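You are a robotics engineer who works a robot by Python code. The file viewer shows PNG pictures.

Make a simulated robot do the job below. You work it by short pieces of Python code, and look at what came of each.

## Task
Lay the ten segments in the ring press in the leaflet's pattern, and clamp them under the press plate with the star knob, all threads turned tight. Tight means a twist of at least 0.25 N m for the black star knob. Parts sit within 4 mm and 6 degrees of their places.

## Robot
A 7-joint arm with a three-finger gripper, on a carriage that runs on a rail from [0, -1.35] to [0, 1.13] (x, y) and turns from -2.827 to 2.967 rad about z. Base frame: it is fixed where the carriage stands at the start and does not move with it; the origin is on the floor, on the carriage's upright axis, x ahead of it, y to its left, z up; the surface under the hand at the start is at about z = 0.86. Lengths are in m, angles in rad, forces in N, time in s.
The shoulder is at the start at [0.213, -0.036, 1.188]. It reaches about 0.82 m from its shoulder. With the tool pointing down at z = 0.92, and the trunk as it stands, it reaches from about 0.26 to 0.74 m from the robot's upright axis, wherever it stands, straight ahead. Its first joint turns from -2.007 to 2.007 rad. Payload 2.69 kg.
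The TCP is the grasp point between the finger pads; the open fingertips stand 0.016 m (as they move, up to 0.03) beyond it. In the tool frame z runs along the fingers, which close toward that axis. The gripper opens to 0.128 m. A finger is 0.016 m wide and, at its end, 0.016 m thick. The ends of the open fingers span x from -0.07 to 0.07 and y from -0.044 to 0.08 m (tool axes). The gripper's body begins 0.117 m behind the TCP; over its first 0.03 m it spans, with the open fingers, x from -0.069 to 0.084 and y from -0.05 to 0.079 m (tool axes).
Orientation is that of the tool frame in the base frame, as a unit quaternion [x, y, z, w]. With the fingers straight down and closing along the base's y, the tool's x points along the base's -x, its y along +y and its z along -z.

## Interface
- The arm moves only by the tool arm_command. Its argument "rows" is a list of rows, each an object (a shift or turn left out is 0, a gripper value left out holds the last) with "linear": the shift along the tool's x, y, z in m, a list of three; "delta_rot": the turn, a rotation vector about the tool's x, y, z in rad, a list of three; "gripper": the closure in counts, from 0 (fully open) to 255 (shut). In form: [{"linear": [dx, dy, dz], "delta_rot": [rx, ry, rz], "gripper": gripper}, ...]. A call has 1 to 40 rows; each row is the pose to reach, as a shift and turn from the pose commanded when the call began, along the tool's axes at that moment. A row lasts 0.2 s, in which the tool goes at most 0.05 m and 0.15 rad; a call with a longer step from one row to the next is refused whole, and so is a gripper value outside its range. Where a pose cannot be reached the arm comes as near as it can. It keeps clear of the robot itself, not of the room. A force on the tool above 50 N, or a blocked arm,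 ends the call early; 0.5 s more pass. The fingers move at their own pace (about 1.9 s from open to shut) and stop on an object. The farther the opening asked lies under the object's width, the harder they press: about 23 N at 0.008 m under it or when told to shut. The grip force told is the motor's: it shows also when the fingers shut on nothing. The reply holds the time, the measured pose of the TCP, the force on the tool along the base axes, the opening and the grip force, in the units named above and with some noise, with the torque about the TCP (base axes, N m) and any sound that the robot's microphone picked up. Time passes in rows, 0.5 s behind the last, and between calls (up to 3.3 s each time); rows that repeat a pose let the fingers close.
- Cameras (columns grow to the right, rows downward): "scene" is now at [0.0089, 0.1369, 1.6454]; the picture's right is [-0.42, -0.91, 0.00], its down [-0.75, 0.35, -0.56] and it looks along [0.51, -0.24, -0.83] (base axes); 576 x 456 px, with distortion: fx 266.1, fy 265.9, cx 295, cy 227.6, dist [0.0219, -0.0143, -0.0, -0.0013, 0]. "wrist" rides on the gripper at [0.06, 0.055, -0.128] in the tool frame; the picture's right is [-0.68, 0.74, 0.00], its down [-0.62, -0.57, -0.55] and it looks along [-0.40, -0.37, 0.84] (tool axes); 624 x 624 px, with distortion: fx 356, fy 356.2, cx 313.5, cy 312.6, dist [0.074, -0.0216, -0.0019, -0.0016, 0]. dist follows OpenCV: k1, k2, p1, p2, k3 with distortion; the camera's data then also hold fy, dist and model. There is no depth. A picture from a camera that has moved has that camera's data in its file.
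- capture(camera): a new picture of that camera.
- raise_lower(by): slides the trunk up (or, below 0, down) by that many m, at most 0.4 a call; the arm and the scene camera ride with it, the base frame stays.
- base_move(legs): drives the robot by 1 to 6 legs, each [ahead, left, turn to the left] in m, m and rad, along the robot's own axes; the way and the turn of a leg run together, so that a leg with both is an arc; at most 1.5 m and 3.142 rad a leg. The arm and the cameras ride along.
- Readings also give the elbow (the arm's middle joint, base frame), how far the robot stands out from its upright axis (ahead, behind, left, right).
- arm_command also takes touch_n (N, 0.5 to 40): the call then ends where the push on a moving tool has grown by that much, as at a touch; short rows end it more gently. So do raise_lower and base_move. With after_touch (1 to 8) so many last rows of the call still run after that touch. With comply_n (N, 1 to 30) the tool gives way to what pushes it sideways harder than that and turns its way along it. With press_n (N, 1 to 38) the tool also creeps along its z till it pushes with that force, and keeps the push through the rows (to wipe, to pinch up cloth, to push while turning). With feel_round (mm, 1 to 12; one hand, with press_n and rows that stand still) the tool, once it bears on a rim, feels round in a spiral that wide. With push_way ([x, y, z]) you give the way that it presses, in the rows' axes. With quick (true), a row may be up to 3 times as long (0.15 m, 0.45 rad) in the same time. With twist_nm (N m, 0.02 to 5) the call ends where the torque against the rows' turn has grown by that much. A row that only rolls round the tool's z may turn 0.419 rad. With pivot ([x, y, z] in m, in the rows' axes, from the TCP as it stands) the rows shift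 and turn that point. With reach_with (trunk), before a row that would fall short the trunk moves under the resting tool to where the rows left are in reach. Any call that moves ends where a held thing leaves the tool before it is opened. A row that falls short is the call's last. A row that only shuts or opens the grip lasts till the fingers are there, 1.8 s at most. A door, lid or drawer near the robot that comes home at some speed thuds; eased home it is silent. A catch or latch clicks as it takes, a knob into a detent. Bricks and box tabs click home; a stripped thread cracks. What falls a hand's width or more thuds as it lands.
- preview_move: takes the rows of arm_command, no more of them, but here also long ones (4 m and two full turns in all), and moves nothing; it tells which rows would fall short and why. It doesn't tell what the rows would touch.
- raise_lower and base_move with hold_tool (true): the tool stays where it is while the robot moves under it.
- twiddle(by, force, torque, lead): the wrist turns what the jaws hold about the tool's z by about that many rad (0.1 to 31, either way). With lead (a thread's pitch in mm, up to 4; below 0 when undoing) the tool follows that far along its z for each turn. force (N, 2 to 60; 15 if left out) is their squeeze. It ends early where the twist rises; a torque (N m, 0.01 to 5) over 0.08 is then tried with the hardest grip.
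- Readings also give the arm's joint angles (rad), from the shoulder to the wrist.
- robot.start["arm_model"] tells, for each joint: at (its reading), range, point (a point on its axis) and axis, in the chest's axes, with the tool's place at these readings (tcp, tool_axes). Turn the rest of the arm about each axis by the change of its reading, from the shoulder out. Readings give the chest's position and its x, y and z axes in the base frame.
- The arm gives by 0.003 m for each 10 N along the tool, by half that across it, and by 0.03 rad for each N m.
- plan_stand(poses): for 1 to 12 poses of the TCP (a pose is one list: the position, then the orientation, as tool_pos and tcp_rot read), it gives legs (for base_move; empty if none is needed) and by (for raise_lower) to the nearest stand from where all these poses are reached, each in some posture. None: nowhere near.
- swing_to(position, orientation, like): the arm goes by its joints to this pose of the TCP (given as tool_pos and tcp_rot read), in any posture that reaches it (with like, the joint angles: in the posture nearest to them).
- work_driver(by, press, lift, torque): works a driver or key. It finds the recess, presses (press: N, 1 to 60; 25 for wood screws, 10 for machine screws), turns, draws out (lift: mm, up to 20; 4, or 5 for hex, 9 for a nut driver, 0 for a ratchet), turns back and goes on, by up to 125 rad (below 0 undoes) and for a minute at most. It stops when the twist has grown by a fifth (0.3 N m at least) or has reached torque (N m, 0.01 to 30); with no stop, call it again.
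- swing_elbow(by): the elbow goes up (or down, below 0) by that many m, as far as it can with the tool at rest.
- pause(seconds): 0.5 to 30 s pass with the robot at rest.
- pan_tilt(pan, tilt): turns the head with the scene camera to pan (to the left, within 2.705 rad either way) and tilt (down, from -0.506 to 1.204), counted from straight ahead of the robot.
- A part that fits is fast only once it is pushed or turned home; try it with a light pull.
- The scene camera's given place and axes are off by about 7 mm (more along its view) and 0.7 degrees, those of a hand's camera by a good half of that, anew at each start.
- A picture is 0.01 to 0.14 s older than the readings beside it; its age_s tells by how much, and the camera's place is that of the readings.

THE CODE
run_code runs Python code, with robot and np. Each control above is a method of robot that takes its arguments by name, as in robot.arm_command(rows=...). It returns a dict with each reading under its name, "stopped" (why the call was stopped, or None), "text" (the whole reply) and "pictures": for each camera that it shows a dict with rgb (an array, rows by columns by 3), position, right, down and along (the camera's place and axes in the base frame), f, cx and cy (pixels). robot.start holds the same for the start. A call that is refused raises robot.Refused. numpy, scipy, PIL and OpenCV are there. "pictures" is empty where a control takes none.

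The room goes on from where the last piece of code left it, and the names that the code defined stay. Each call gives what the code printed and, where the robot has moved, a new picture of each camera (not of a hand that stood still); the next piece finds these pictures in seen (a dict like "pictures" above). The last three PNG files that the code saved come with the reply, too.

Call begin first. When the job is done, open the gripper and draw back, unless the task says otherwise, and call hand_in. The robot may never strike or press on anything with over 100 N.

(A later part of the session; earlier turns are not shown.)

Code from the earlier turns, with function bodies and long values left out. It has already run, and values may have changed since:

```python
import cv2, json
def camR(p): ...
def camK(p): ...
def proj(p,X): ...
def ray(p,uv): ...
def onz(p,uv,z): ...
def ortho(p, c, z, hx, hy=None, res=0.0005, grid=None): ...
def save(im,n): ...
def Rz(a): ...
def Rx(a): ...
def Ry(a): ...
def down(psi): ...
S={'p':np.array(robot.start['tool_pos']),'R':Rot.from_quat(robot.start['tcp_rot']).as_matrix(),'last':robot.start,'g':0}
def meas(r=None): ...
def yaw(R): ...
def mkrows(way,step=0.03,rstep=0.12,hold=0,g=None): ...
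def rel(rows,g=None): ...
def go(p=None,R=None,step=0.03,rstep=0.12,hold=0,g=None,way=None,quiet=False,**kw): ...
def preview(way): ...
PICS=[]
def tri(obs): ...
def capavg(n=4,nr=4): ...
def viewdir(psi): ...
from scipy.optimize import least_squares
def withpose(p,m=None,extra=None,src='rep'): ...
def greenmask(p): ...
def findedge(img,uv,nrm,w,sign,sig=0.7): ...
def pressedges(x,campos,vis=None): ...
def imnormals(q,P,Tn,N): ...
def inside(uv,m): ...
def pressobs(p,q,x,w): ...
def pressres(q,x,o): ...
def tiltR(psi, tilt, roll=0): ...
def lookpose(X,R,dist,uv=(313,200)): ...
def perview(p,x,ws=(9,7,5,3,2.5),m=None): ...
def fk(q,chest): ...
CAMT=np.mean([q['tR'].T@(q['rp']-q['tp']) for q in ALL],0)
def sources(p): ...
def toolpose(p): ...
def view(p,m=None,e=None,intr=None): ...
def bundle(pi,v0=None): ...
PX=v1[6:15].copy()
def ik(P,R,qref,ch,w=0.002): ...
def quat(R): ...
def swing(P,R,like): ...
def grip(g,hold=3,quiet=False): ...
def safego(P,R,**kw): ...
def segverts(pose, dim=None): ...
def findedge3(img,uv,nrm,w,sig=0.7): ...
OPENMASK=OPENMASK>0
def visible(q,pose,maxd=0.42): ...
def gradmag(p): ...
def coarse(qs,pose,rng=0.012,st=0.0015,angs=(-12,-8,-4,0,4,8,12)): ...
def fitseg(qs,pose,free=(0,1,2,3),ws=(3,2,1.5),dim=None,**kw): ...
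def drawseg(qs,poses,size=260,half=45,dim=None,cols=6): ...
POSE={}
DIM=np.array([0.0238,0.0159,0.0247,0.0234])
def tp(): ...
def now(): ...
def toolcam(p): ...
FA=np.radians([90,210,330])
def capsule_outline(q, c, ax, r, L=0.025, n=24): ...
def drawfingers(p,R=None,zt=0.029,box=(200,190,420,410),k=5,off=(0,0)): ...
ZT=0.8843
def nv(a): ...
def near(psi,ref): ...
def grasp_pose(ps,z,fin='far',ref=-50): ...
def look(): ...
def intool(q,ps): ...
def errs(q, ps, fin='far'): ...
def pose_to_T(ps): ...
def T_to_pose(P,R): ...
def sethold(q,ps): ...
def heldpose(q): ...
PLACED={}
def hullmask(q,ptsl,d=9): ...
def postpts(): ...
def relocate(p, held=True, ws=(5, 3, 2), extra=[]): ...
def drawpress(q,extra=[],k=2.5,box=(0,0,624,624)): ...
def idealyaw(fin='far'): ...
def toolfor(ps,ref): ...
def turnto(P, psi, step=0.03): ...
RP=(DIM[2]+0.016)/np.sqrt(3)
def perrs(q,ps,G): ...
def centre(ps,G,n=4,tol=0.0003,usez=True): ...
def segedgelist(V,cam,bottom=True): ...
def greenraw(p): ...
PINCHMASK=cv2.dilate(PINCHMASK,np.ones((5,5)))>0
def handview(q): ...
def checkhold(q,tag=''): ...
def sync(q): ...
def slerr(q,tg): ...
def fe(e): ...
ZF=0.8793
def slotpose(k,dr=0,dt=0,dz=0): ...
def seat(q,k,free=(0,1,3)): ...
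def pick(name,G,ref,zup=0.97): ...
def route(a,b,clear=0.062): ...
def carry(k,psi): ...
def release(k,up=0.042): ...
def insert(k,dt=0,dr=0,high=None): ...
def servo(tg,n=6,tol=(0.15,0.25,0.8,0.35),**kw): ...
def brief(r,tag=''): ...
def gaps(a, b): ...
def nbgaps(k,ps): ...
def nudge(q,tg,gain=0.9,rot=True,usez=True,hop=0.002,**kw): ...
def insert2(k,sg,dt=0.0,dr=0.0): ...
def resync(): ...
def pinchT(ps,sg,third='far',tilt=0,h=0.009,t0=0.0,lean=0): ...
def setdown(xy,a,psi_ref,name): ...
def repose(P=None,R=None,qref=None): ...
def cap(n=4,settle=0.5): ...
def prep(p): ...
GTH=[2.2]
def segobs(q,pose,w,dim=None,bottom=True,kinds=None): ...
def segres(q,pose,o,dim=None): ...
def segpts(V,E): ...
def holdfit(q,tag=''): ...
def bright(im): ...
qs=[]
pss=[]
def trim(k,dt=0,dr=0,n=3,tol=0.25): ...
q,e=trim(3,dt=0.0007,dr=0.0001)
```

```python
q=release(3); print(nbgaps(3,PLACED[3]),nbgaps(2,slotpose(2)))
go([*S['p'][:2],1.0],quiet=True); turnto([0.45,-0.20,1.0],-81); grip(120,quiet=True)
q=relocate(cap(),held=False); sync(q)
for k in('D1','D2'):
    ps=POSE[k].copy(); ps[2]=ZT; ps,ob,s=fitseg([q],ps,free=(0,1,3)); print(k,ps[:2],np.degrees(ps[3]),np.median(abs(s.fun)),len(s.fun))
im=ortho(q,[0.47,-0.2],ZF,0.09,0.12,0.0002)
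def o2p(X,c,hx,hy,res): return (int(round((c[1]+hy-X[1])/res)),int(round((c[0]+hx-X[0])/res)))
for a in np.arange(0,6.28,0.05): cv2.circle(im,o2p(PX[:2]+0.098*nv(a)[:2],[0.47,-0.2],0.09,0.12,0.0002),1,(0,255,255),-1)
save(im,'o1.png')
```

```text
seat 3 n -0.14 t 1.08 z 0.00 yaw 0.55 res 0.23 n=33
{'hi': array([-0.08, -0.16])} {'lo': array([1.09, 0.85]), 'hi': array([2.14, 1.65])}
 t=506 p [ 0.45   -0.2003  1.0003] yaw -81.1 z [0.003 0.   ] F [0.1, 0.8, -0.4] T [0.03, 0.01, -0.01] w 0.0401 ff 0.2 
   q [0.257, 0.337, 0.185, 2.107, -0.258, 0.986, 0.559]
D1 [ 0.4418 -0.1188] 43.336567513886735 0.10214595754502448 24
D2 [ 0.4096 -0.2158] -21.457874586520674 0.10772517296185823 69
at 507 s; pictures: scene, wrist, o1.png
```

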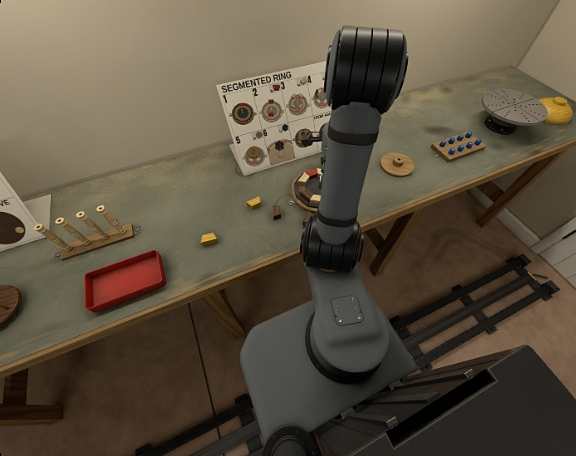

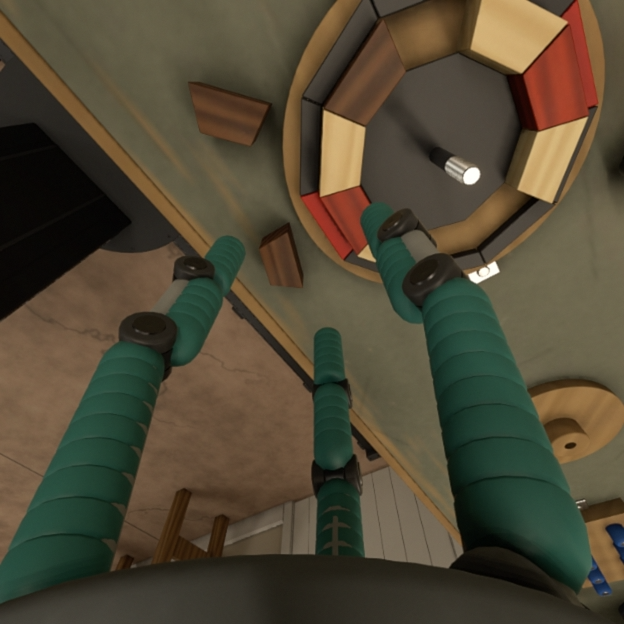

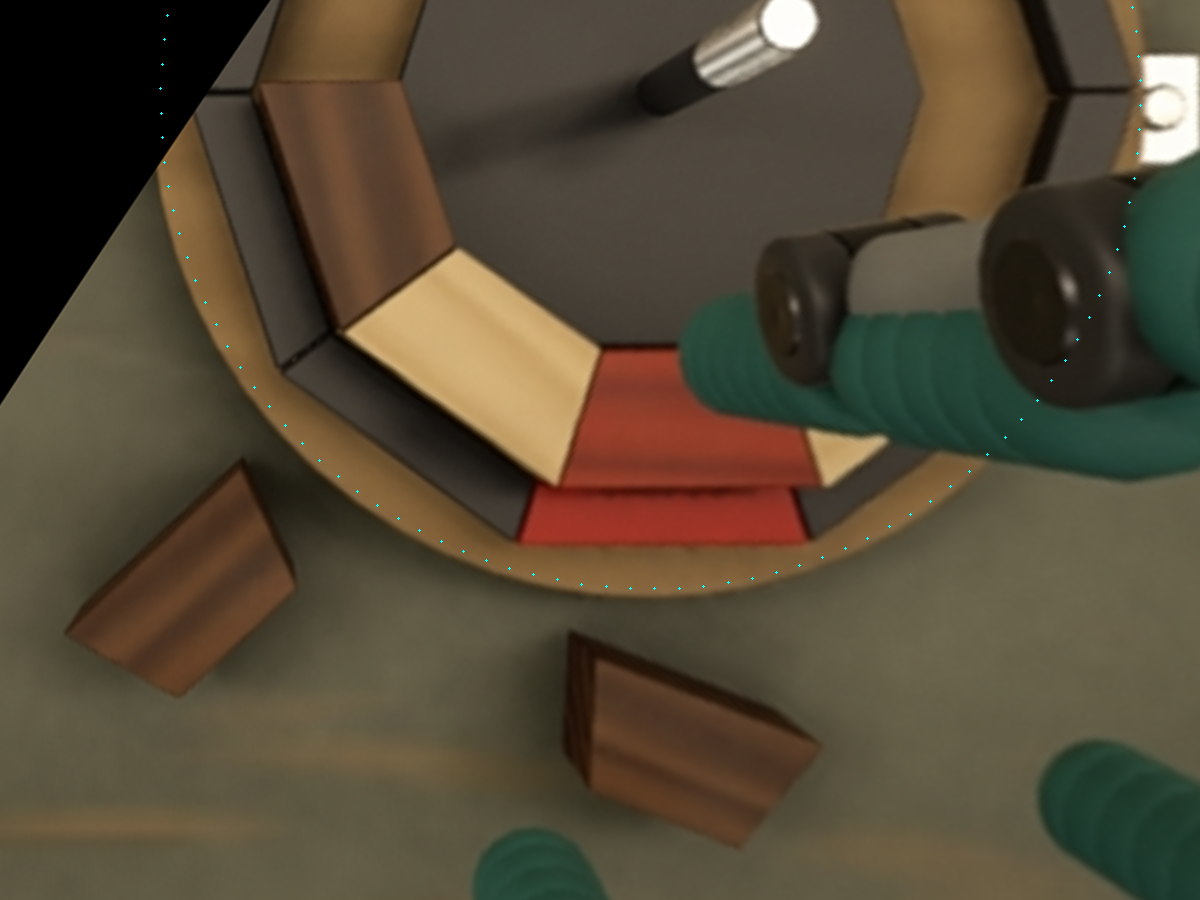

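```python
pick('D1',dict(sg=1),-197,zup=1.0)
go([*S['p'][:2],0.955],step=0.02,quiet=True)
turnto([0.43,-0.06,0.955],-100); q=resync(); pa=holdfit(q); qa=q
turnto([0.43,-0.08,0.955],0); q=resync(); pb=holdfit(q); sethold(q,pb)
save(bright(drawseg([qa,q],[pa,pb],size=600,half=70)),'o2.png')
```

```text
pick D1 [ 0.4338 -0.1103  0.8989] psi -197.1
 t=511 p [ 0.4339 -0.111   0.9995] yaw 162.8 z [0.    0.002] F [-0.5, -0.2, 0.1] T [-0.01, 0.0, 0.02] w 0.068 ff 0.0 
   q [-0.211, 0.792, 0.12, 2.199, -0.253, 0.963, 2.602]
 far look [ 0.4411 -0.1197] 42.2 res 0.22 n=42
 near look [ 0.4419 -0.1194] res 0.22 n=46 [ 0.0006 -0.0011 -0.3624  0.0231]
 centre [ 0.441  -0.1197] 42.5 res 0.15 n=44 err n -0.54 t 0.78 yaw -0.08 z -0.17
 centre [ 0.4411 -0.1194] 42.4 res 0.16 n=46 err n -0.06 t 0.02 yaw 0.02 z -0.83
grip 207 t=521 p [ 0.4333 -0.1106  0.8979] yaw 162.4 z [ 0.002 -0.002] F [-0.2, 0.2, -0.5] T [0.01, -0.02, 0.0] w 0.0312 ff 13.7 
 gripped [ 0.4406 -0.1194] 42.6 res 0.31 n=32 [ 0.0004 -0.0004 -0.1996 -0.0009]
 hold up dn 0.13 dt -0.07 dyaw 0.71 res 0.16 n=31 w 0.0312 ff 14.0
 t=527 p [ 0.4295 -0.0599  0.9552] yaw -100.0 z [ 0.001 -0.007] F [-0.6, 0.7, -0.2] T [-0.01, 0.01, 0.0] w 0.0312 ff 13.5 
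   q [-0.136, 0.489, 0.127, 2.438, -0.18, 0.667, 1.225]
 holdfit  dn -0.12 dt 0.06 dyaw 0.41 res 0.26 n=45
 t=531 p [ 0.4296 -0.0815  0.9553] yaw 0.0 z [0.002 0.   ] F [0.3, 0.0, 0.2] T [0.02, 0.02, 0.03] w 0.0312 ff 13.6 
   q [0.246, -0.049, 0.112, 2.464, -0.164, 0.653, -0.37]
 holdfit  dn 0.03 dt 0.11 dyaw 0.35 res 0.19 n=45
at 532 s; pictures: scene, wrist, o1.png, o2.png
```

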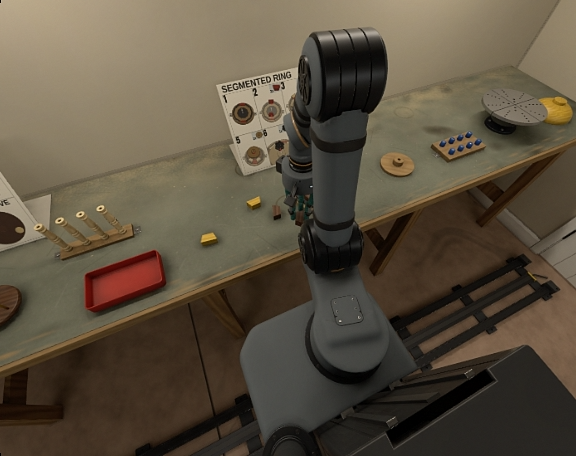

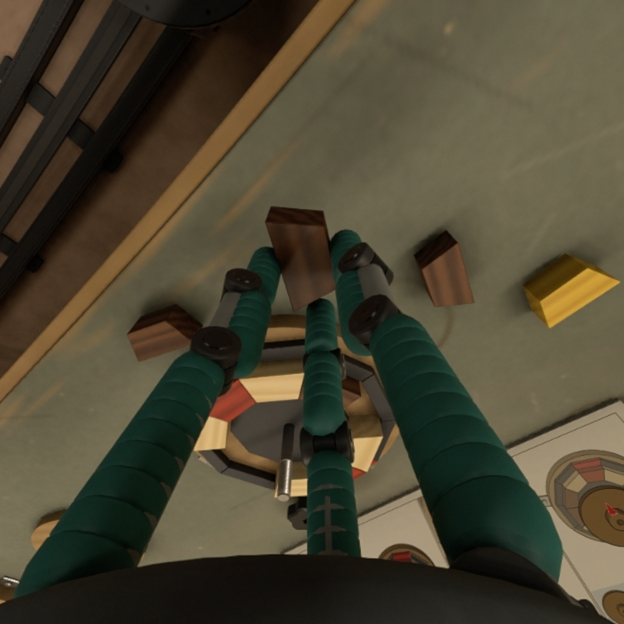

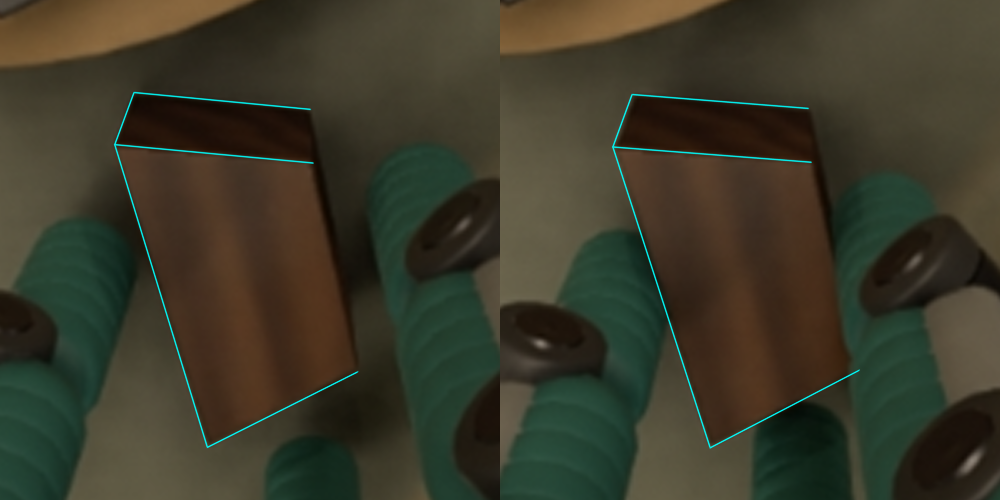

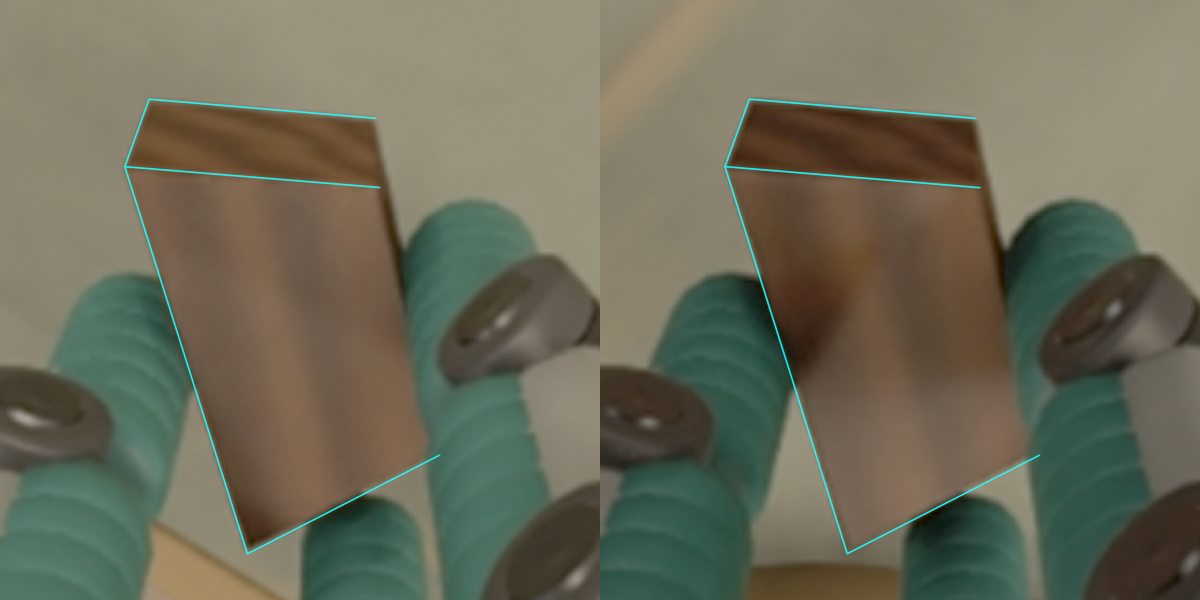

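```python
print(nbgaps(7,slotpose(7)))
carry(7,12)
q,e=insert2(7,1,dt=-0.0003,dr=0.0001)
if abs(e[2])<1.2:
    q,e=trim(7,dt=-0.0009,dr=0.0002)
    save(drawpress(q,[(heldpose(q),(0,255,255))]+[(v,(255,255,0)) for v in PLACED.values()],k=3,box=(150,80,460,380)),'o2.png')
```

```text
{'lo': array([1.21, 1.08])}
carry to 7 [ 0.5317 -0.2735  0.9164] psi 11.5
 t=535 p [ 0.457  -0.2159  0.9551] yaw 5.8 z [-0.004  0.002] F [0.0, -0.4, -0.3] T [-0.01, 0.0, -0.01] w 0.0312 ff 14.0 
   q [0.518, -0.033, 0.311, 2.152, -0.209, 0.794, -0.792]
 t=535 p [ 0.4675 -0.2519  0.9549] yaw 7.3 z [0.002 0.006] F [0.7, 0.3, 0.3] T [-0.01, 0.02, 0.02] w 0.0312 ff 13.7 
   q [0.574, -0.03, 0.384, 2.023, -0.218, 0.859, -0.904]
 t=536 p [ 0.4945 -0.2795  0.9555] yaw 9.2 z [-0.002  0.002] F [0.1, -0.8, 0.4] T [-0.03, 0.0, -0.04] w 0.0312 ff 13.9 
   q [0.597, -0.033, 0.49, 1.833, -0.25, 0.962, -0.983]
 t=537 p [ 0.5292 -0.2922  0.9558] yaw 10.9 z [-0.004 -0.002] F [-0.3, 0.2, 0.3] T [0.0, -0.03, -0.04] w 0.0312 ff 13.7 
   q [0.585, -0.044, 0.597, 1.627, -0.295, 1.075, -1.019]
 t=538 p [ 0.5335 -0.2723  0.9565] yaw 11.8 z [0. 0.] F [0.9, -1.1, 0.0] T [-0.01, 0.0, 0.02] w 0.0312 ff 13.6 
   q [0.562, -0.054, 0.572, 1.672, -0.281, 1.047, -0.995]
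 hold carried dn -0.11 dt -0.33 dyaw 0.07 res 0.18 n=30 w 0.0312 ff 14.0
  n -0.45 t 1.21 z 39.38 yaw 0.17 tilt 0.18 0.03
  servo n -0.58 t -0.37 z 11.39 yaw 0.18 tilt 0.18 0.03 res 0.09 n=55 [ 0.3  0.1  0.5  0.1 -0.   0.1]
  servo n -0.63 t -0.27 z -0.26 yaw 0.18 tilt 0.15 0.03 res 0.10 n=56 [ 0.3  0.4  0.7  0.2 -0.1  0.7]
  servo n -0.73 t -0.34 z -0.39 yaw 0.19 tilt 0.15 0.03 res 0.11 n=56 [ 0.3  0.5  0.6  0.2 -0.1  0.9]
  servo n 0.26 t 0.12 z -0.76 yaw 0.21 tilt 0.08 0.03 res 0.10 n=56 [ 1.   0.3  1.3  0.1 -0.1  1.3]
  servo n -0.51 t 1.86 z 1.06 yaw 0.20 tilt 0.09 0.06 res 0.13 n=43 [ 0.9 -0.5  0.9  0.3 -0.1  0.3]
  servo n 0.18 t 0.68 z 0.00 yaw 0.24 tilt 0.11 0.01 res 0.17 n=40 [ 0.4  0.2  0.6  0.4 -0.2 -0.1]
  servo n 0.17 t 0.65 z -0.08 yaw 0.23 tilt 0.11 0.01 res 0.19 n=40 [ 0.4  0.2  0.5  0.4 -0.2 -0.1]
  servo n 0.14 t 0.62 z -0.14 yaw 0.21 tilt 0.11 0.01 res 0.20 n=40 [ 0.4  0.3  0.5  0.4 -0.2  0.2]
  servo n -0.07 t -0.34 z -0.24 yaw -0.30 tilt 0.09 0.07 res 0.22 n=42 [-0.1  0.   0.9  0.5 -0.1  1.1]
 gaps {'lo': array([0.48, 0.49])}
!! t=553 p [ 0.5311 -0.2735  0.9172] yaw 11.3 z [-0.002  0.002] F [0.0, -0.3, 0.7] T [-0.03, 0.01, 0.01] w 0.0312 ff 13.8 STOP: stopped in row 12: the force on the tool changed by as much as was asked; t
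 down n -0.05 t -0.81 z 0.88 yaw -0.28 tilt 0.10 0.09 [0.5, -0.4, 0.62] {'lo': array([0.3, 0.3])}
 hold  dn -0.09 dt -0.66 dyaw -0.04 res 0.22 n=32 w 0.0312 ff 14.0
  trim n -0.23 t 0.09 z 0.89 yaw -0.28 tilt 0.09 0.09 [0.06, -0.15, 0.34] {'lo': array([0.3, 0.3])}
at 554 s; pictures: scene, wrist, o2.png
```

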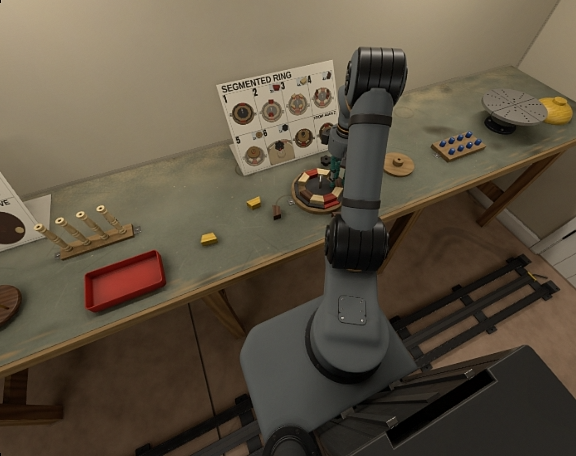

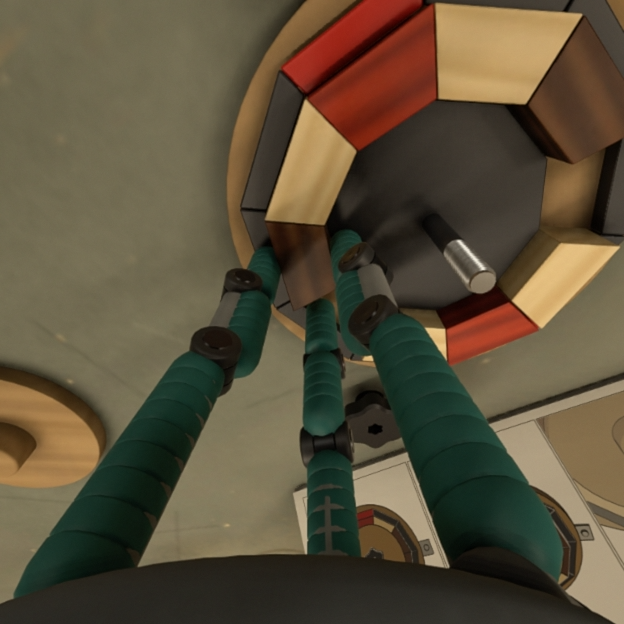

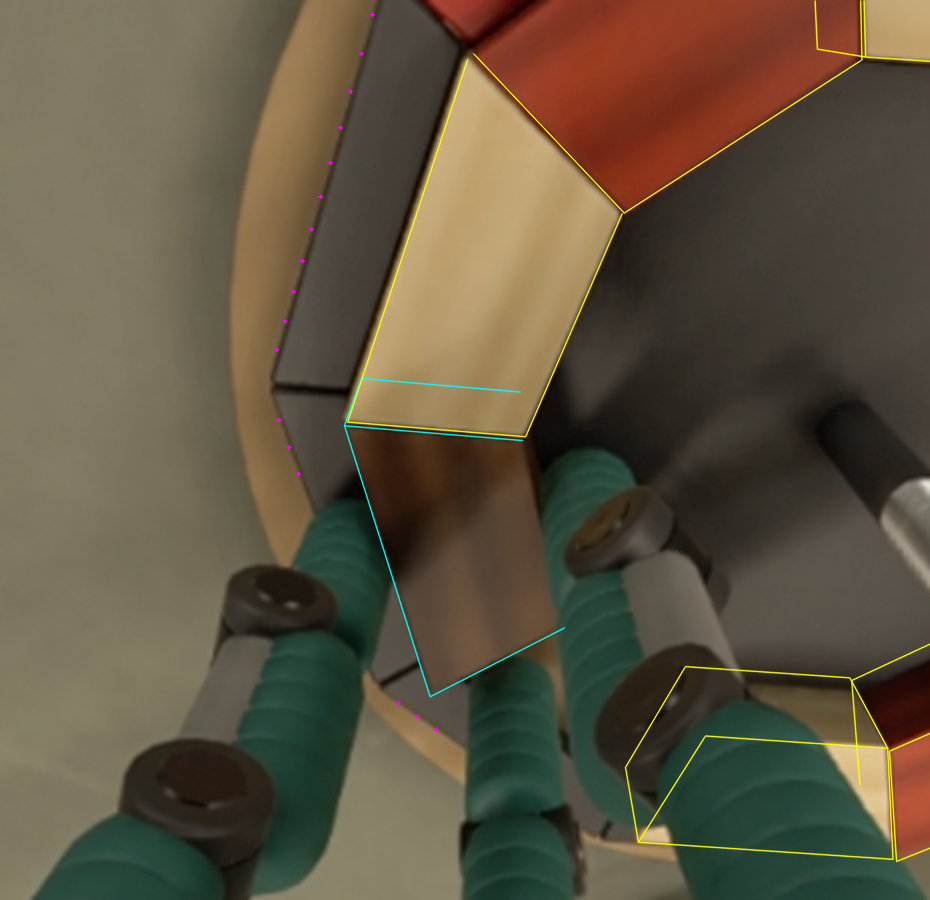

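```python
q=release(7)
go([*S['p'][:2],1.02],quiet=True); grip(0,quiet=True)
def ringpts():
    an=np.arange(0,2*np.pi,0.08); return an
def survey(views):
    out=[]
    for psi,z in views:
        c=PX[:2]+0.015*viewdir(psi); turnto([*c,z],psi); q=relocate(cap(),held=False); sync(q); out.append(q); print('  ',(q['e']*1e3).round(1),round(q['pres'],2),q['po'][2].sum())
    return out
SQ=survey([(42,1.02),(-47,1.02),(-137,1.02),(-215,1.02)])
def topfit(qs,k,free=(0,1,2,3),ends=True):
    ps=PLACED[k].copy()
    for w in(2.5,1.5):
        obs=[]
        for q in qs:
            V=segverts(ps); E=[e for e in segedgelist(V,q['position']) if e[2] in('sil','in')]
            # an end that butts on a neighbour shows only the joint
            E=[e for e in E if not((e[0]==1 and (k+1)%10 in PLACED) or (e[0]==3 and (k-1)%10 in PLACED)) or ends]
            if not E: continue
            P,T,K=segpts(V,E); uv=proj(q,P); t=proj(q,P+1e-4*T)-uv; t/=np.linalg.norm(t,axis=1,keepdims=True); n=np.stack([-t[:,1],t[:,0]],1)
            d,g=findedge3(q['fl'],uv,n,w); ok=(g>2.2)&inside(uv,q['gm']|hullmask(q,[postpts()],5)); obs.append((q,(uv+d[:,None]*n,n,ok,E,K,g)))
        fr=list(free)
        def f(v):
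            p=ps.copy(); p[fr]=v; return np.concatenate([segres(q,p,o) for q,o in obs]+[(v-ps[fr])*30])
        s=least_squares(f,ps[fr],loss='soft_l1',f_scale=0.4,x_scale=1e-3); ps[fr]=s.x
    tg=slotpose(k); d=ps-tg
    print(' slot',k,'n %.2f t %.2f z %.2f yaw %.2f res %.2f n=%d'%(np.dot(d[:3],nv(tg[3]))*1e3,np.dot(d[:3],nv(tg[3]+np.pi/2))*1e3,d[2]*1e3,np.degrees(d[3]),np.median(abs(s.fun)),len(s.fun))); return ps
NEW={k:topfit(SQ,k) for k in sorted(PLACED)}
for k in NEW: PLACED[k]=NEW[k].copy(); PLACED[k][2]=ZF+DIM[3]
print(nbgaps(2,slotpose(2)),nbgaps(8,slotpose(8)))
ims=[ortho(q,PX[:2],ZF+DIM[3],0.095,0.095,0.00022) for q in SQ[:2]]
for im in ims:
    for k,v in PLACED.items():
        pts=np.array([[(PX[1]+0.095-X[1])/0.00022,(PX[0]+0.095-X[0])/0.00022] for X in segverts(v)[:4]])
        for u in pts: cv2.circle(im,tuple(np.round(u*16).astype(int).tolist()),24,(0,255,255),-1,cv2.LINE_AA,4)
save(np.hstack(ims),'o1.png')
```

```text
seat 7 n 0.13 t -1.21 z 0.00 yaw -0.19 res 0.44 n=33
 t=563 p [ 0.5562 -0.2106  1.0192] yaw 42.2 z [-0.    -0.004] F [0.0, -0.4, 0.3] T [-0.02, 0.0, -0.01] w 0.128 ff 0.0 
   q [0.531, -0.185, 0.463, 1.578, -0.367, 1.299, -1.443]
   [ 0.5 -0.   0.5  0.   0.  -0.5] 0.17 121
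 t=566 p [ 0.5398 -0.2254  1.0193] yaw -46.9 z [0.001 0.002] F [-0.2, -0.3, -0.6] T [-0.01, 0.01, 0.01] w 0.128 ff 0.1 
   q [0.36, 0.113, 0.429, 1.628, -0.353, 1.278, -0.01]
   [ 0.4  0.7  0.9  0.1 -0.1  0.3] 0.11 126
 t=570 p [ 0.5251 -0.2099  1.0205] yaw -137.3 z [ 0.002 -0.006] F [-0.4, -0.6, -0.2] T [-0.04, 0.04, 0.04] w 0.128 ff 0.0 
   q [0.11, 0.445, 0.394, 1.688, -0.347, 1.243, 1.503]
   [ 1.1  0.1  0.9  0.   0.2 -0.4] 0.17 118
 t=573 p [ 0.5365 -0.1969  1.0198] yaw 144.8 z [0.003 0.003] F [-0.2, 0.3, 0.4] T [0.02, 0.02, -0.03] w 0.128 ff 0.1 
   q [-0.091, 0.675, 0.456, 1.587, -0.358, 1.293, 2.808]
   [ 0.3  0.4  0.7 -0.1  0.1  0.1] 0.11 127
 slot 0 n -0.01 t 0.53 z -0.40 yaw 0.07 res 0.30 n=125
 slot 1 n -0.31 t 0.11 z -0.66 yaw 0.10 res 0.15 n=151
 slot 3 n -0.19 t 0.73 z -0.97 yaw 0.41 res 0.16 n=128
 slot 4 n -0.33 t 0.20 z -0.45 yaw 0.31 res 0.15 n=151
 slot 5 n -0.29 t 0.06 z -0.64 yaw 0.13 res 0.28 n=146
 slot 6 n 0.25 t -0.19 z -0.50 yaw 0.01 res 0.18 n=148
 slot 7 n 0.01 t -1.05 z -0.88 yaw 0.16 res 0.18 n=153
 slot 9 n -0.27 t -0.61 z -0.75 yaw -0.22 res 0.15 n=151
{'lo': array([0.74, 0.55]), 'hi': array([1.75, 1.32])} {'lo': array([1.92, 1.75]), 'hi': array([0.23, 0.09])}
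at 574 s; pictures: scene, wrist, o1.png
```

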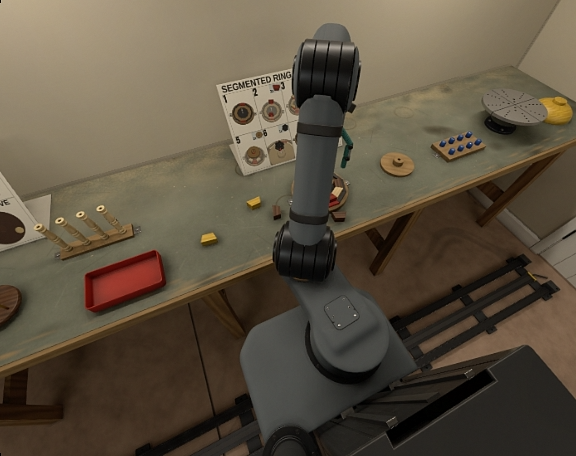

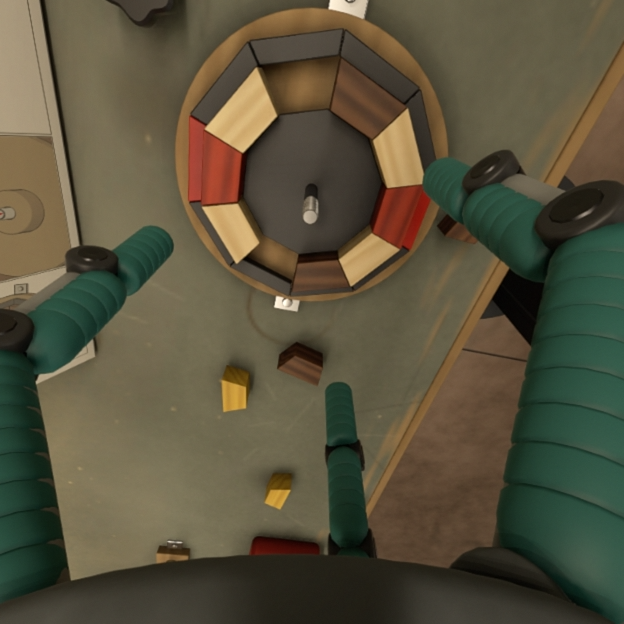

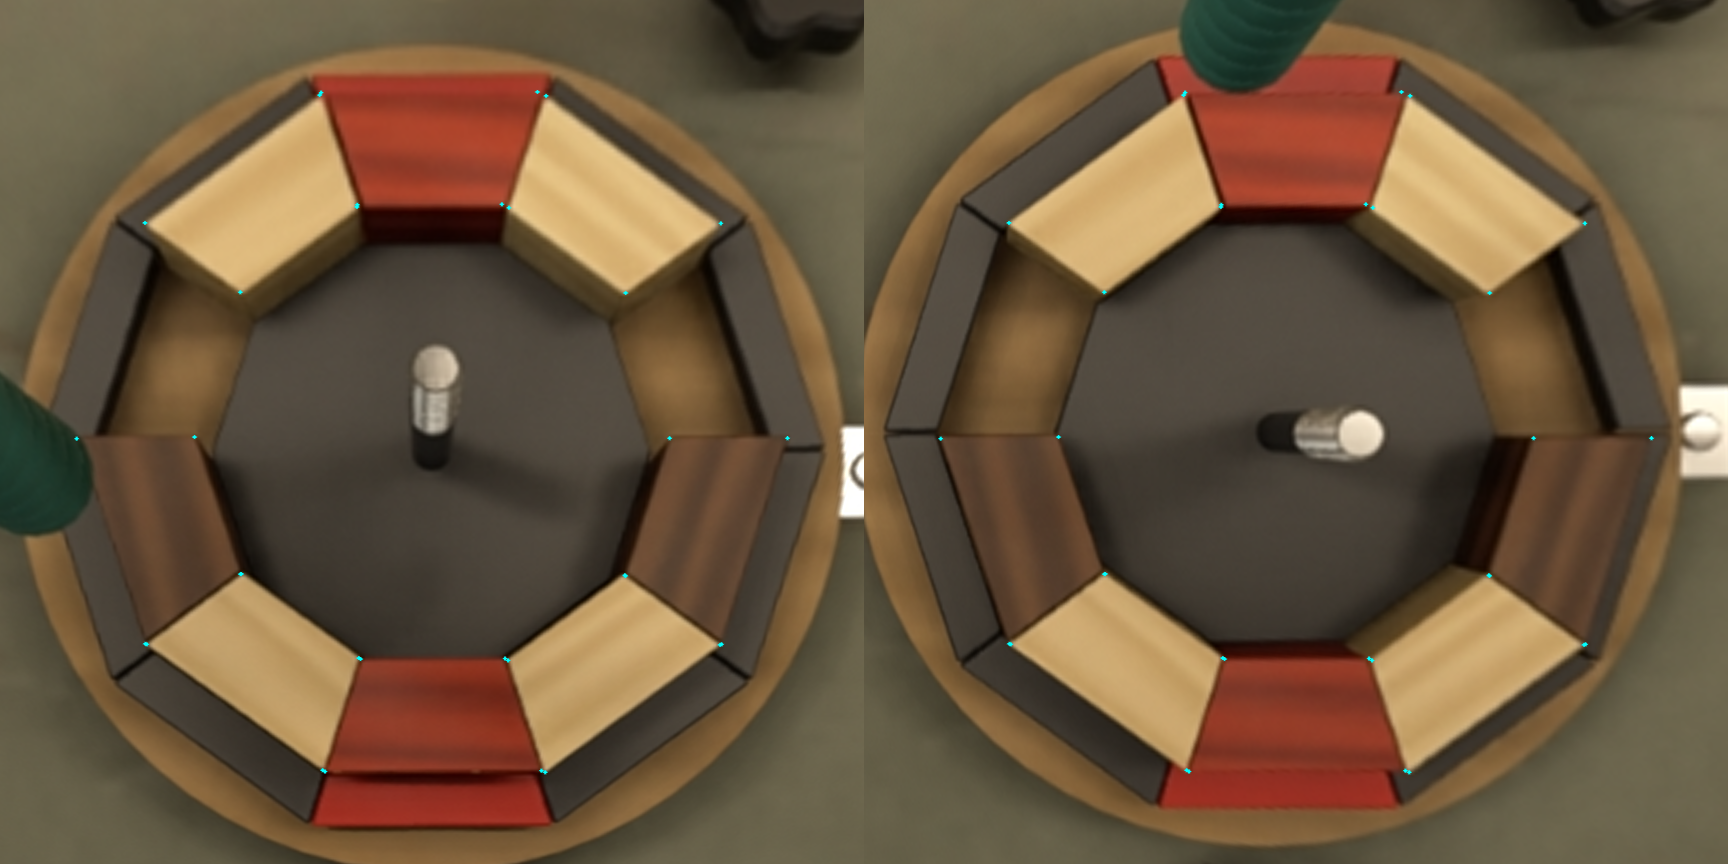

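```python
PLACED[0]=slotpose(0,0,-0.0004)
ch=S['last']['chest position']
for k,sg in((2,-1),(8,1),(2,1),(8,-1)):
    for third in('far','right','left'):
        P,R,psi=pinchT(slotpose(k),sg,third,tilt=30,h=0.010)
        best=None
        for q7 in(-2,0,2):
            for dz in (0,):
                b=-np.arctan2(P[1],P[0]-0.06); q1,err=ik(P,R,np.array([b,0,0.4,1.8,-0.2,0.9,q7]),np.array(ch)+[0,0,dz])
                if best is None or err<best[1]-1e-4: best=(q1,err)
        print(k,sg,third,P,'z',R[:,2],'psi %.0f'%psi,best[0].round(2),'%.4f'%best[1],'cam',(P+R@CAMT).round(3))
ims=[]
for third in('far','right','left'):
    for sg in(1,-1):
        ps=np.array([0,0,ZT,0.]); P,R,psi=pinchT(ps,sg,third,tilt=30,h=0.010); qq=dict(qa); qq['T']=(P,R); qq['e']=None; qq=view(qq)
        ims.append(drawseg([qq],[ps],size=500,half=75))
save(bright(np.vstack([np.hstack(ims[0::2]),np.hstack(ims[1::2])])),'o1.png')
```

```text
2 -1 far [ 0.5592 -0.1505  0.9214] z [ 0.4758 -0.1537 -0.866 ] psi 12 [ 0.41 -0.21  0.39  2.53  0.28 -0.35 -0.52] 0.0001 cam [ 0.439 -0.093  0.994]
2 -1 right [ 0.5592 -0.1505  0.9214] z [ 0.4758 -0.1537 -0.866 ] psi -108 [ 1.16 -1.28  0.53  2.17 -1.84  0.25 -2.62] 0.0002 cam [ 0.561 -0.089  1.06 ]
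2 -1 left [ 0.5592 -0.1505  0.9214] z [ 0.4758 -0.1537 -0.866 ] psi 132 [ 0.1   0.3   0.39  2.52 -0.08 -0.34 -2.46] 0.0001 cam [ 0.494 -0.21   1.045]
8 1 far [ 0.5594 -0.2695  0.9214] z [ 0.4753  0.1553 -0.866 ] psi 408 [ 0.38  0.47  0.6   2.02  0.88  0.65 -2.78] 0.0001 cam [ 0.428 -0.294  0.994]
8 1 right [ 0.5594 -0.2695  0.9214] z [ 0.4753  0.1553 -0.866 ] psi 288 [ 0.41  0.43  0.59  2.03  0.9   0.64 -0.69] 0.0000 cam [ 0.525 -0.219  1.06 ]
8 1 left [ 0.5594 -0.2695  0.9214] z [ 0.4753  0.1553 -0.866 ] psi 528 [0.41 0.43 0.59 2.03 0.9  0.64 1.4 ] 0.0000 cam [ 0.542 -0.356  1.045]
2 1 far [ 0.5598 -0.1507  0.9214] z [-0.4758  0.1537 -0.866 ] psi 192 [ 0.24  0.08  1.15  0.8  -0.74  2.13  1.88] 0.0001 cam [ 0.68  -0.208  0.994]
2 1 right [ 0.5598 -0.1507  0.9214] z [-0.4758  0.1537 -0.866 ] psi 72 [ 0.31 -0.02  1.14  0.81 -0.72  2.12 -2.28] 0.0002 cam [ 0.558 -0.212  1.06 ]
2 1 left [ 0.5598 -0.1507  0.9214] z [-0.4758  0.1537 -0.866 ] psi 312 [ 0.24  0.07  1.15  0.8  -0.73  2.13 -0.21] 0.0001 cam [ 0.625 -0.091  1.045]
8 -1 far [ 0.56   -0.2693  0.9214] z [-0.4753 -0.1553 -0.866 ] psi 228 [ 0.32  0.03  1.22  0.63 -1.04  2.11  1.26] 0.0003 cam [ 0.691 -0.245  0.994]
8 -1 right [ 0.56   -0.2693  0.9214] z [-0.4753 -0.1553 -0.866 ] psi 108 [ 0.06  0.37  1.4   0.23 -1.29  2.42  3.  ] 0.0001 cam [ 0.595 -0.32   1.06 ]
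8 -1 left [ 0.56   -0.2693  0.9214] z [-0.4753 -0.1553 -0.866 ] psi 348 [ 0.32  0.02  1.22  0.63 -1.04  2.11 -0.84] 0.0003 cam [ 0.578 -0.183  1.045]
at 574 s; pictures: o1.png
```

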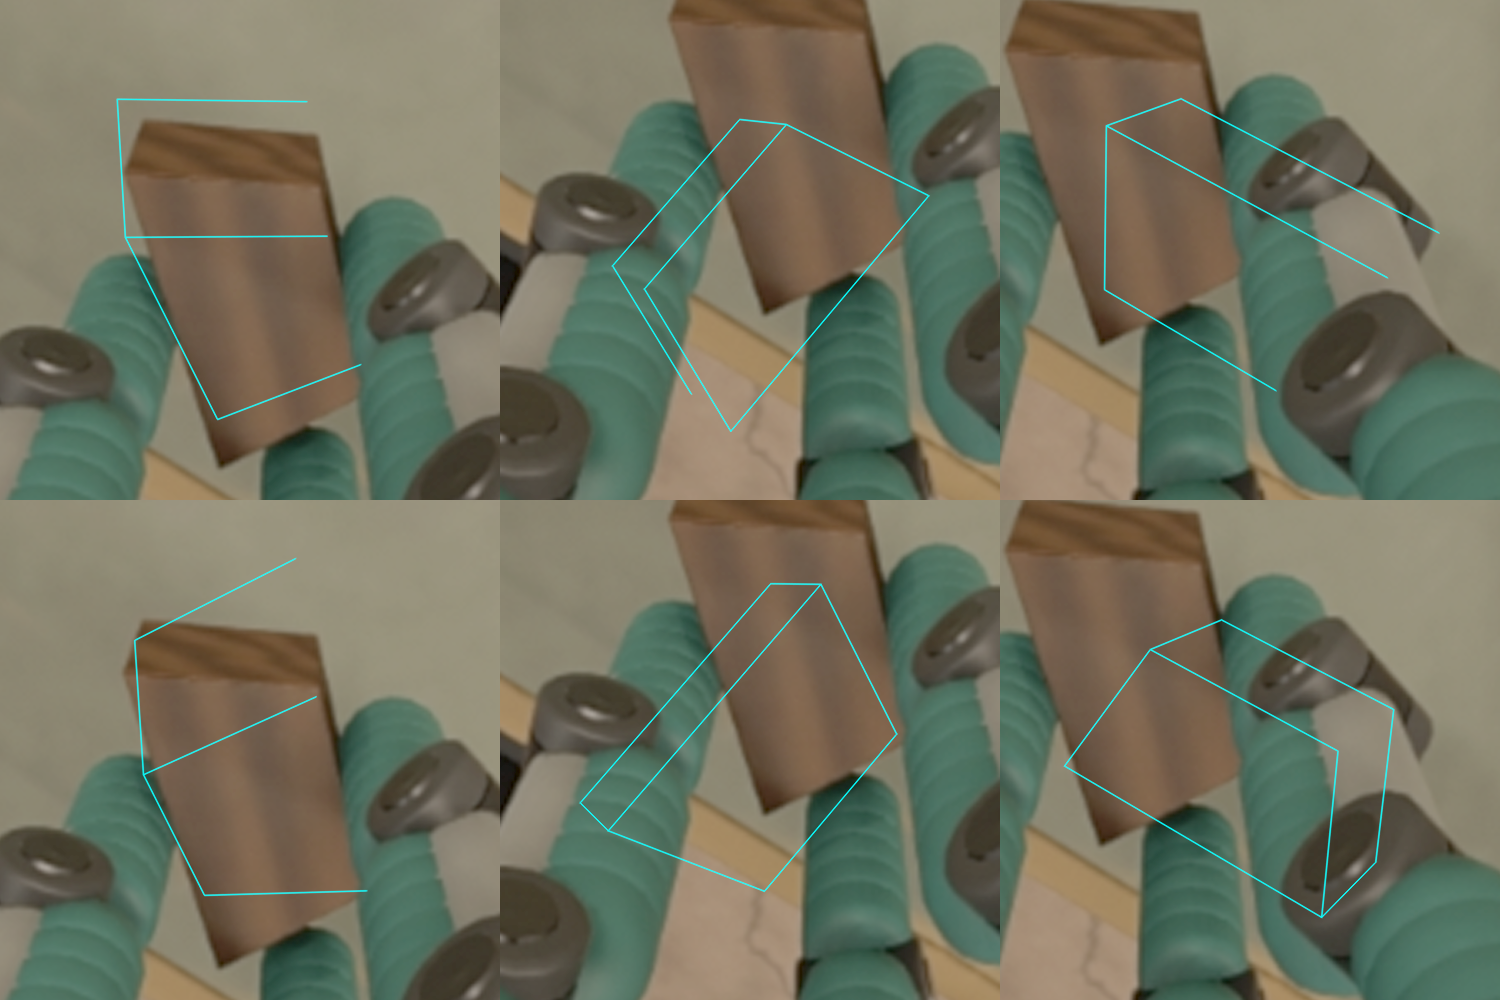

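```python
GT=dict(sg=1,third='right',tilt=30,h=0.010)
turnto([0.52,-0.10,1.03],-80); turnto([0.52,0.0,1.02],72)
grip(193,quiet=True)
test=np.array([0.55,0.10,ZT,np.radians(72)])
P,R,psi=pinchT(test,**GT); print(P,R[:,2])
safego(P+[0,0,0.07],R); print(S['last']['joint angles'])
q=resync(); safego(P+[0,0,0.003],R,step=0.01); print(S['last']['joint angles'])
q=resync(); r=go(P-[0,0,0.016],R,step=0.001,touch_n=3)
q=resync()
for a in FA: print('tip centre height',((q['TP']+q['TR']@[RP*np.cos(a),RP*np.sin(a),0.021])[2]-(ZT-DIM[3]))*1e3)
go(S['p']+[0,0,0.06],step=0.015)
```

```text
t=578 p [ 0.5204 -0.0988  1.0295] yaw -79.9 z [-0.007 -0.002] F [0.6, 0.4, -0.5] T [0.04, -0.04, -0.02] w 0.128 ff 0.1 
   q [0.033, 0.265, 0.241, 1.883, -0.335, 1.201, 0.77]
 t=584 p [ 0.5196 -0.0003  1.0205] yaw 72.2 z [-0.002 -0.004] F [0.5, -0.2, -0.4] T [0.03, -0.03, -0.01] w 0.128 ff 0.1 
   q [0.244, -0.372, 0.227, 1.951, -0.312, 1.131, -1.438]
[0.5503 0.0999 0.903 ] [-0.4755  0.1545 -0.866 ]
 t=587 p [0.5489 0.0992 0.9737] yaw 72.1 z [-0.478  0.152] F [0.4, 0.2, 0.0] T [0.01, -0.05, -0.04] w 0.0312 ff 0.1 
[0.087, -0.237, 0.901, 1.117, -0.417, 1.958, -1.794]
 t=590 p [0.5505 0.0993 0.9063] yaw 72.2 z [-0.478  0.151] F [0.3, 0.1, 0.1] T [0.02, 0.02, -0.03] w 0.0312 ff 0.0 
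[0.091, -0.243, 1.014, 1.171, -0.304, 1.73, -1.721]
!! t=594 p [0.5504 0.1012 0.8953] yaw 72.1 z [-0.477  0.153] F [0.2, -0.6, 0.9] T [0.01, 0.02, 0.03] w 0.0312 ff 0.0 STOP: stopped in row 14: the force on the tool changed by as much as was asked; t
tip centre height 28.079289608070155
tip centre height 10.433385905797344
tip centre height 10.517329404341691
 t=595 p [0.5505 0.1    0.955 ] yaw 71.8 z [-0.478  0.16 ] F [-0.8, -0.1, -1.1] T [0.04, 0.01, 0.02] w 0.0312 ff 0.0
at 595 s; pictures: scene, wrist
```

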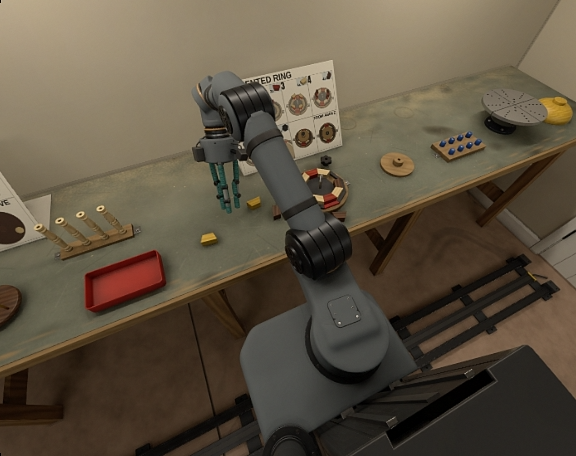

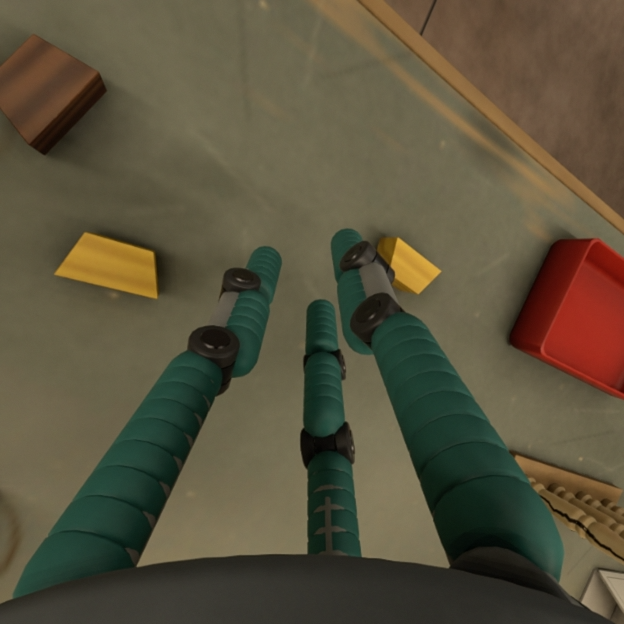

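```python
GT=dict(sg=1,third='right',tilt=30,h=0.012)
def knuckles(q):
    # finger bodies and knuckles of the left and right fingers, from their geometry
    R=q['w']/2+0.008; m=np.zeros((624,624),np.uint8); tc=toolcam(q)
    for a in(FA[0],FA[2]):
        u=np.array([np.cos(a),np.sin(a),0]); v=np.array([-u[1],u[0],0])
        P=[u*(R+0.007+0.0095*np.cos(b))+v*s*0.0095+[0,0,-0.006+0.0095*np.sin(b)] for b in np.arange(0,6.28,0.5) for s in(-1,1)]
        P+=[u*(R+0.012+0.010*np.cos(b))+v*s*0.0105+[0,0,-0.042+0.010*np.sin(b)] for b in np.arange(0,6.28,0.5) for s in(-1,1)]
        cv2.fillConvexPoly(m,cv2.convexHull(np.round(proj(tc,np.array(P))).astype(np.int32)),1)
    return m
def tiltview(q):
    g=greenraw(q); far=np.zeros_like(g); cv2.fillPoly(far,[np.array([(296,290),(340,290),(342,345),(352,365),(362,560),(298,560)],np.int32)],1); g[far>0]=0
    q=dict(q); q['gm']=cv2.dilate(g|knuckles(q),np.ones((5,5)))>0; return q
grip(169,quiet=True)
ps=POSE['D4'].copy(); P,R,psi=pinchT(ps,**GT)
safego([P[0],P[1],0.975],R); safego(P+[0,0,0.045],R,step=0.015)
q1=resync(); p1,ob,s=fitseg([tiltview(q1)],ps,free=(0,1,3),ws=(4,3,2)); print(p1[:2],np.degrees(p1[3]),np.median(abs(s.fun)),len(s.fun))
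P,R,psi=pinchT(p1,**GT); safego(P+[0,0,0.022],R,step=0.01)
q2=resync(); p2,ob,s=fitseg([tiltview(q2)],p1,free=(0,1,3),ws=(3,2)); print(p2[:2],np.degrees(p2[3]),np.median(abs(s.fun)),len(s.fun),perrs(q2,p2,GT))
qm=tiltview(q2); qm['rgb']=(q2['rgb']*(1-0.0*qm['gm'][...,None])+np.array([60,0,60])*qm['gm'][...,None]).clip(0,255).astype(np.uint8)
save(bright(drawseg([q1,qm],[p1,p2],size=700,half=95)),'o1.png')
```

```text
t=598 p [ 0.5121 -0.0362  0.9739] yaw 72.5 z [-0.475  0.157] F [0.3, 0.0, 0.0] T [0.0, 0.0, 0.02] w 0.0433 ff 0.0 
 t=599 p [ 0.5113 -0.0351  0.9489] yaw 72.2 z [-0.48   0.157] F [-0.1, -0.2, -0.4] T [0.02, -0.04, 0.0] w 0.0433 ff 0.1 
[ 0.5107 -0.0348] 72.59890305170788 0.1826241157091149 22
 t=600 p [ 0.5112 -0.0341  0.9286] yaw 72.2 z [-0.48   0.157] F [0.7, -0.8, -0.7] T [-0.03, -0.01, -0.01] w 0.0433 ff 0.0 
[ 0.5112 -0.0352] 72.58027181982673 0.1689380450286675 32 (np.float64(0.0009675139260962971), np.float64(0.0010380036348371618), np.float64(-0.324588081228817), np.float64(0.022445888754048404))
at 601 s; pictures: scene, wrist, o1.png
```

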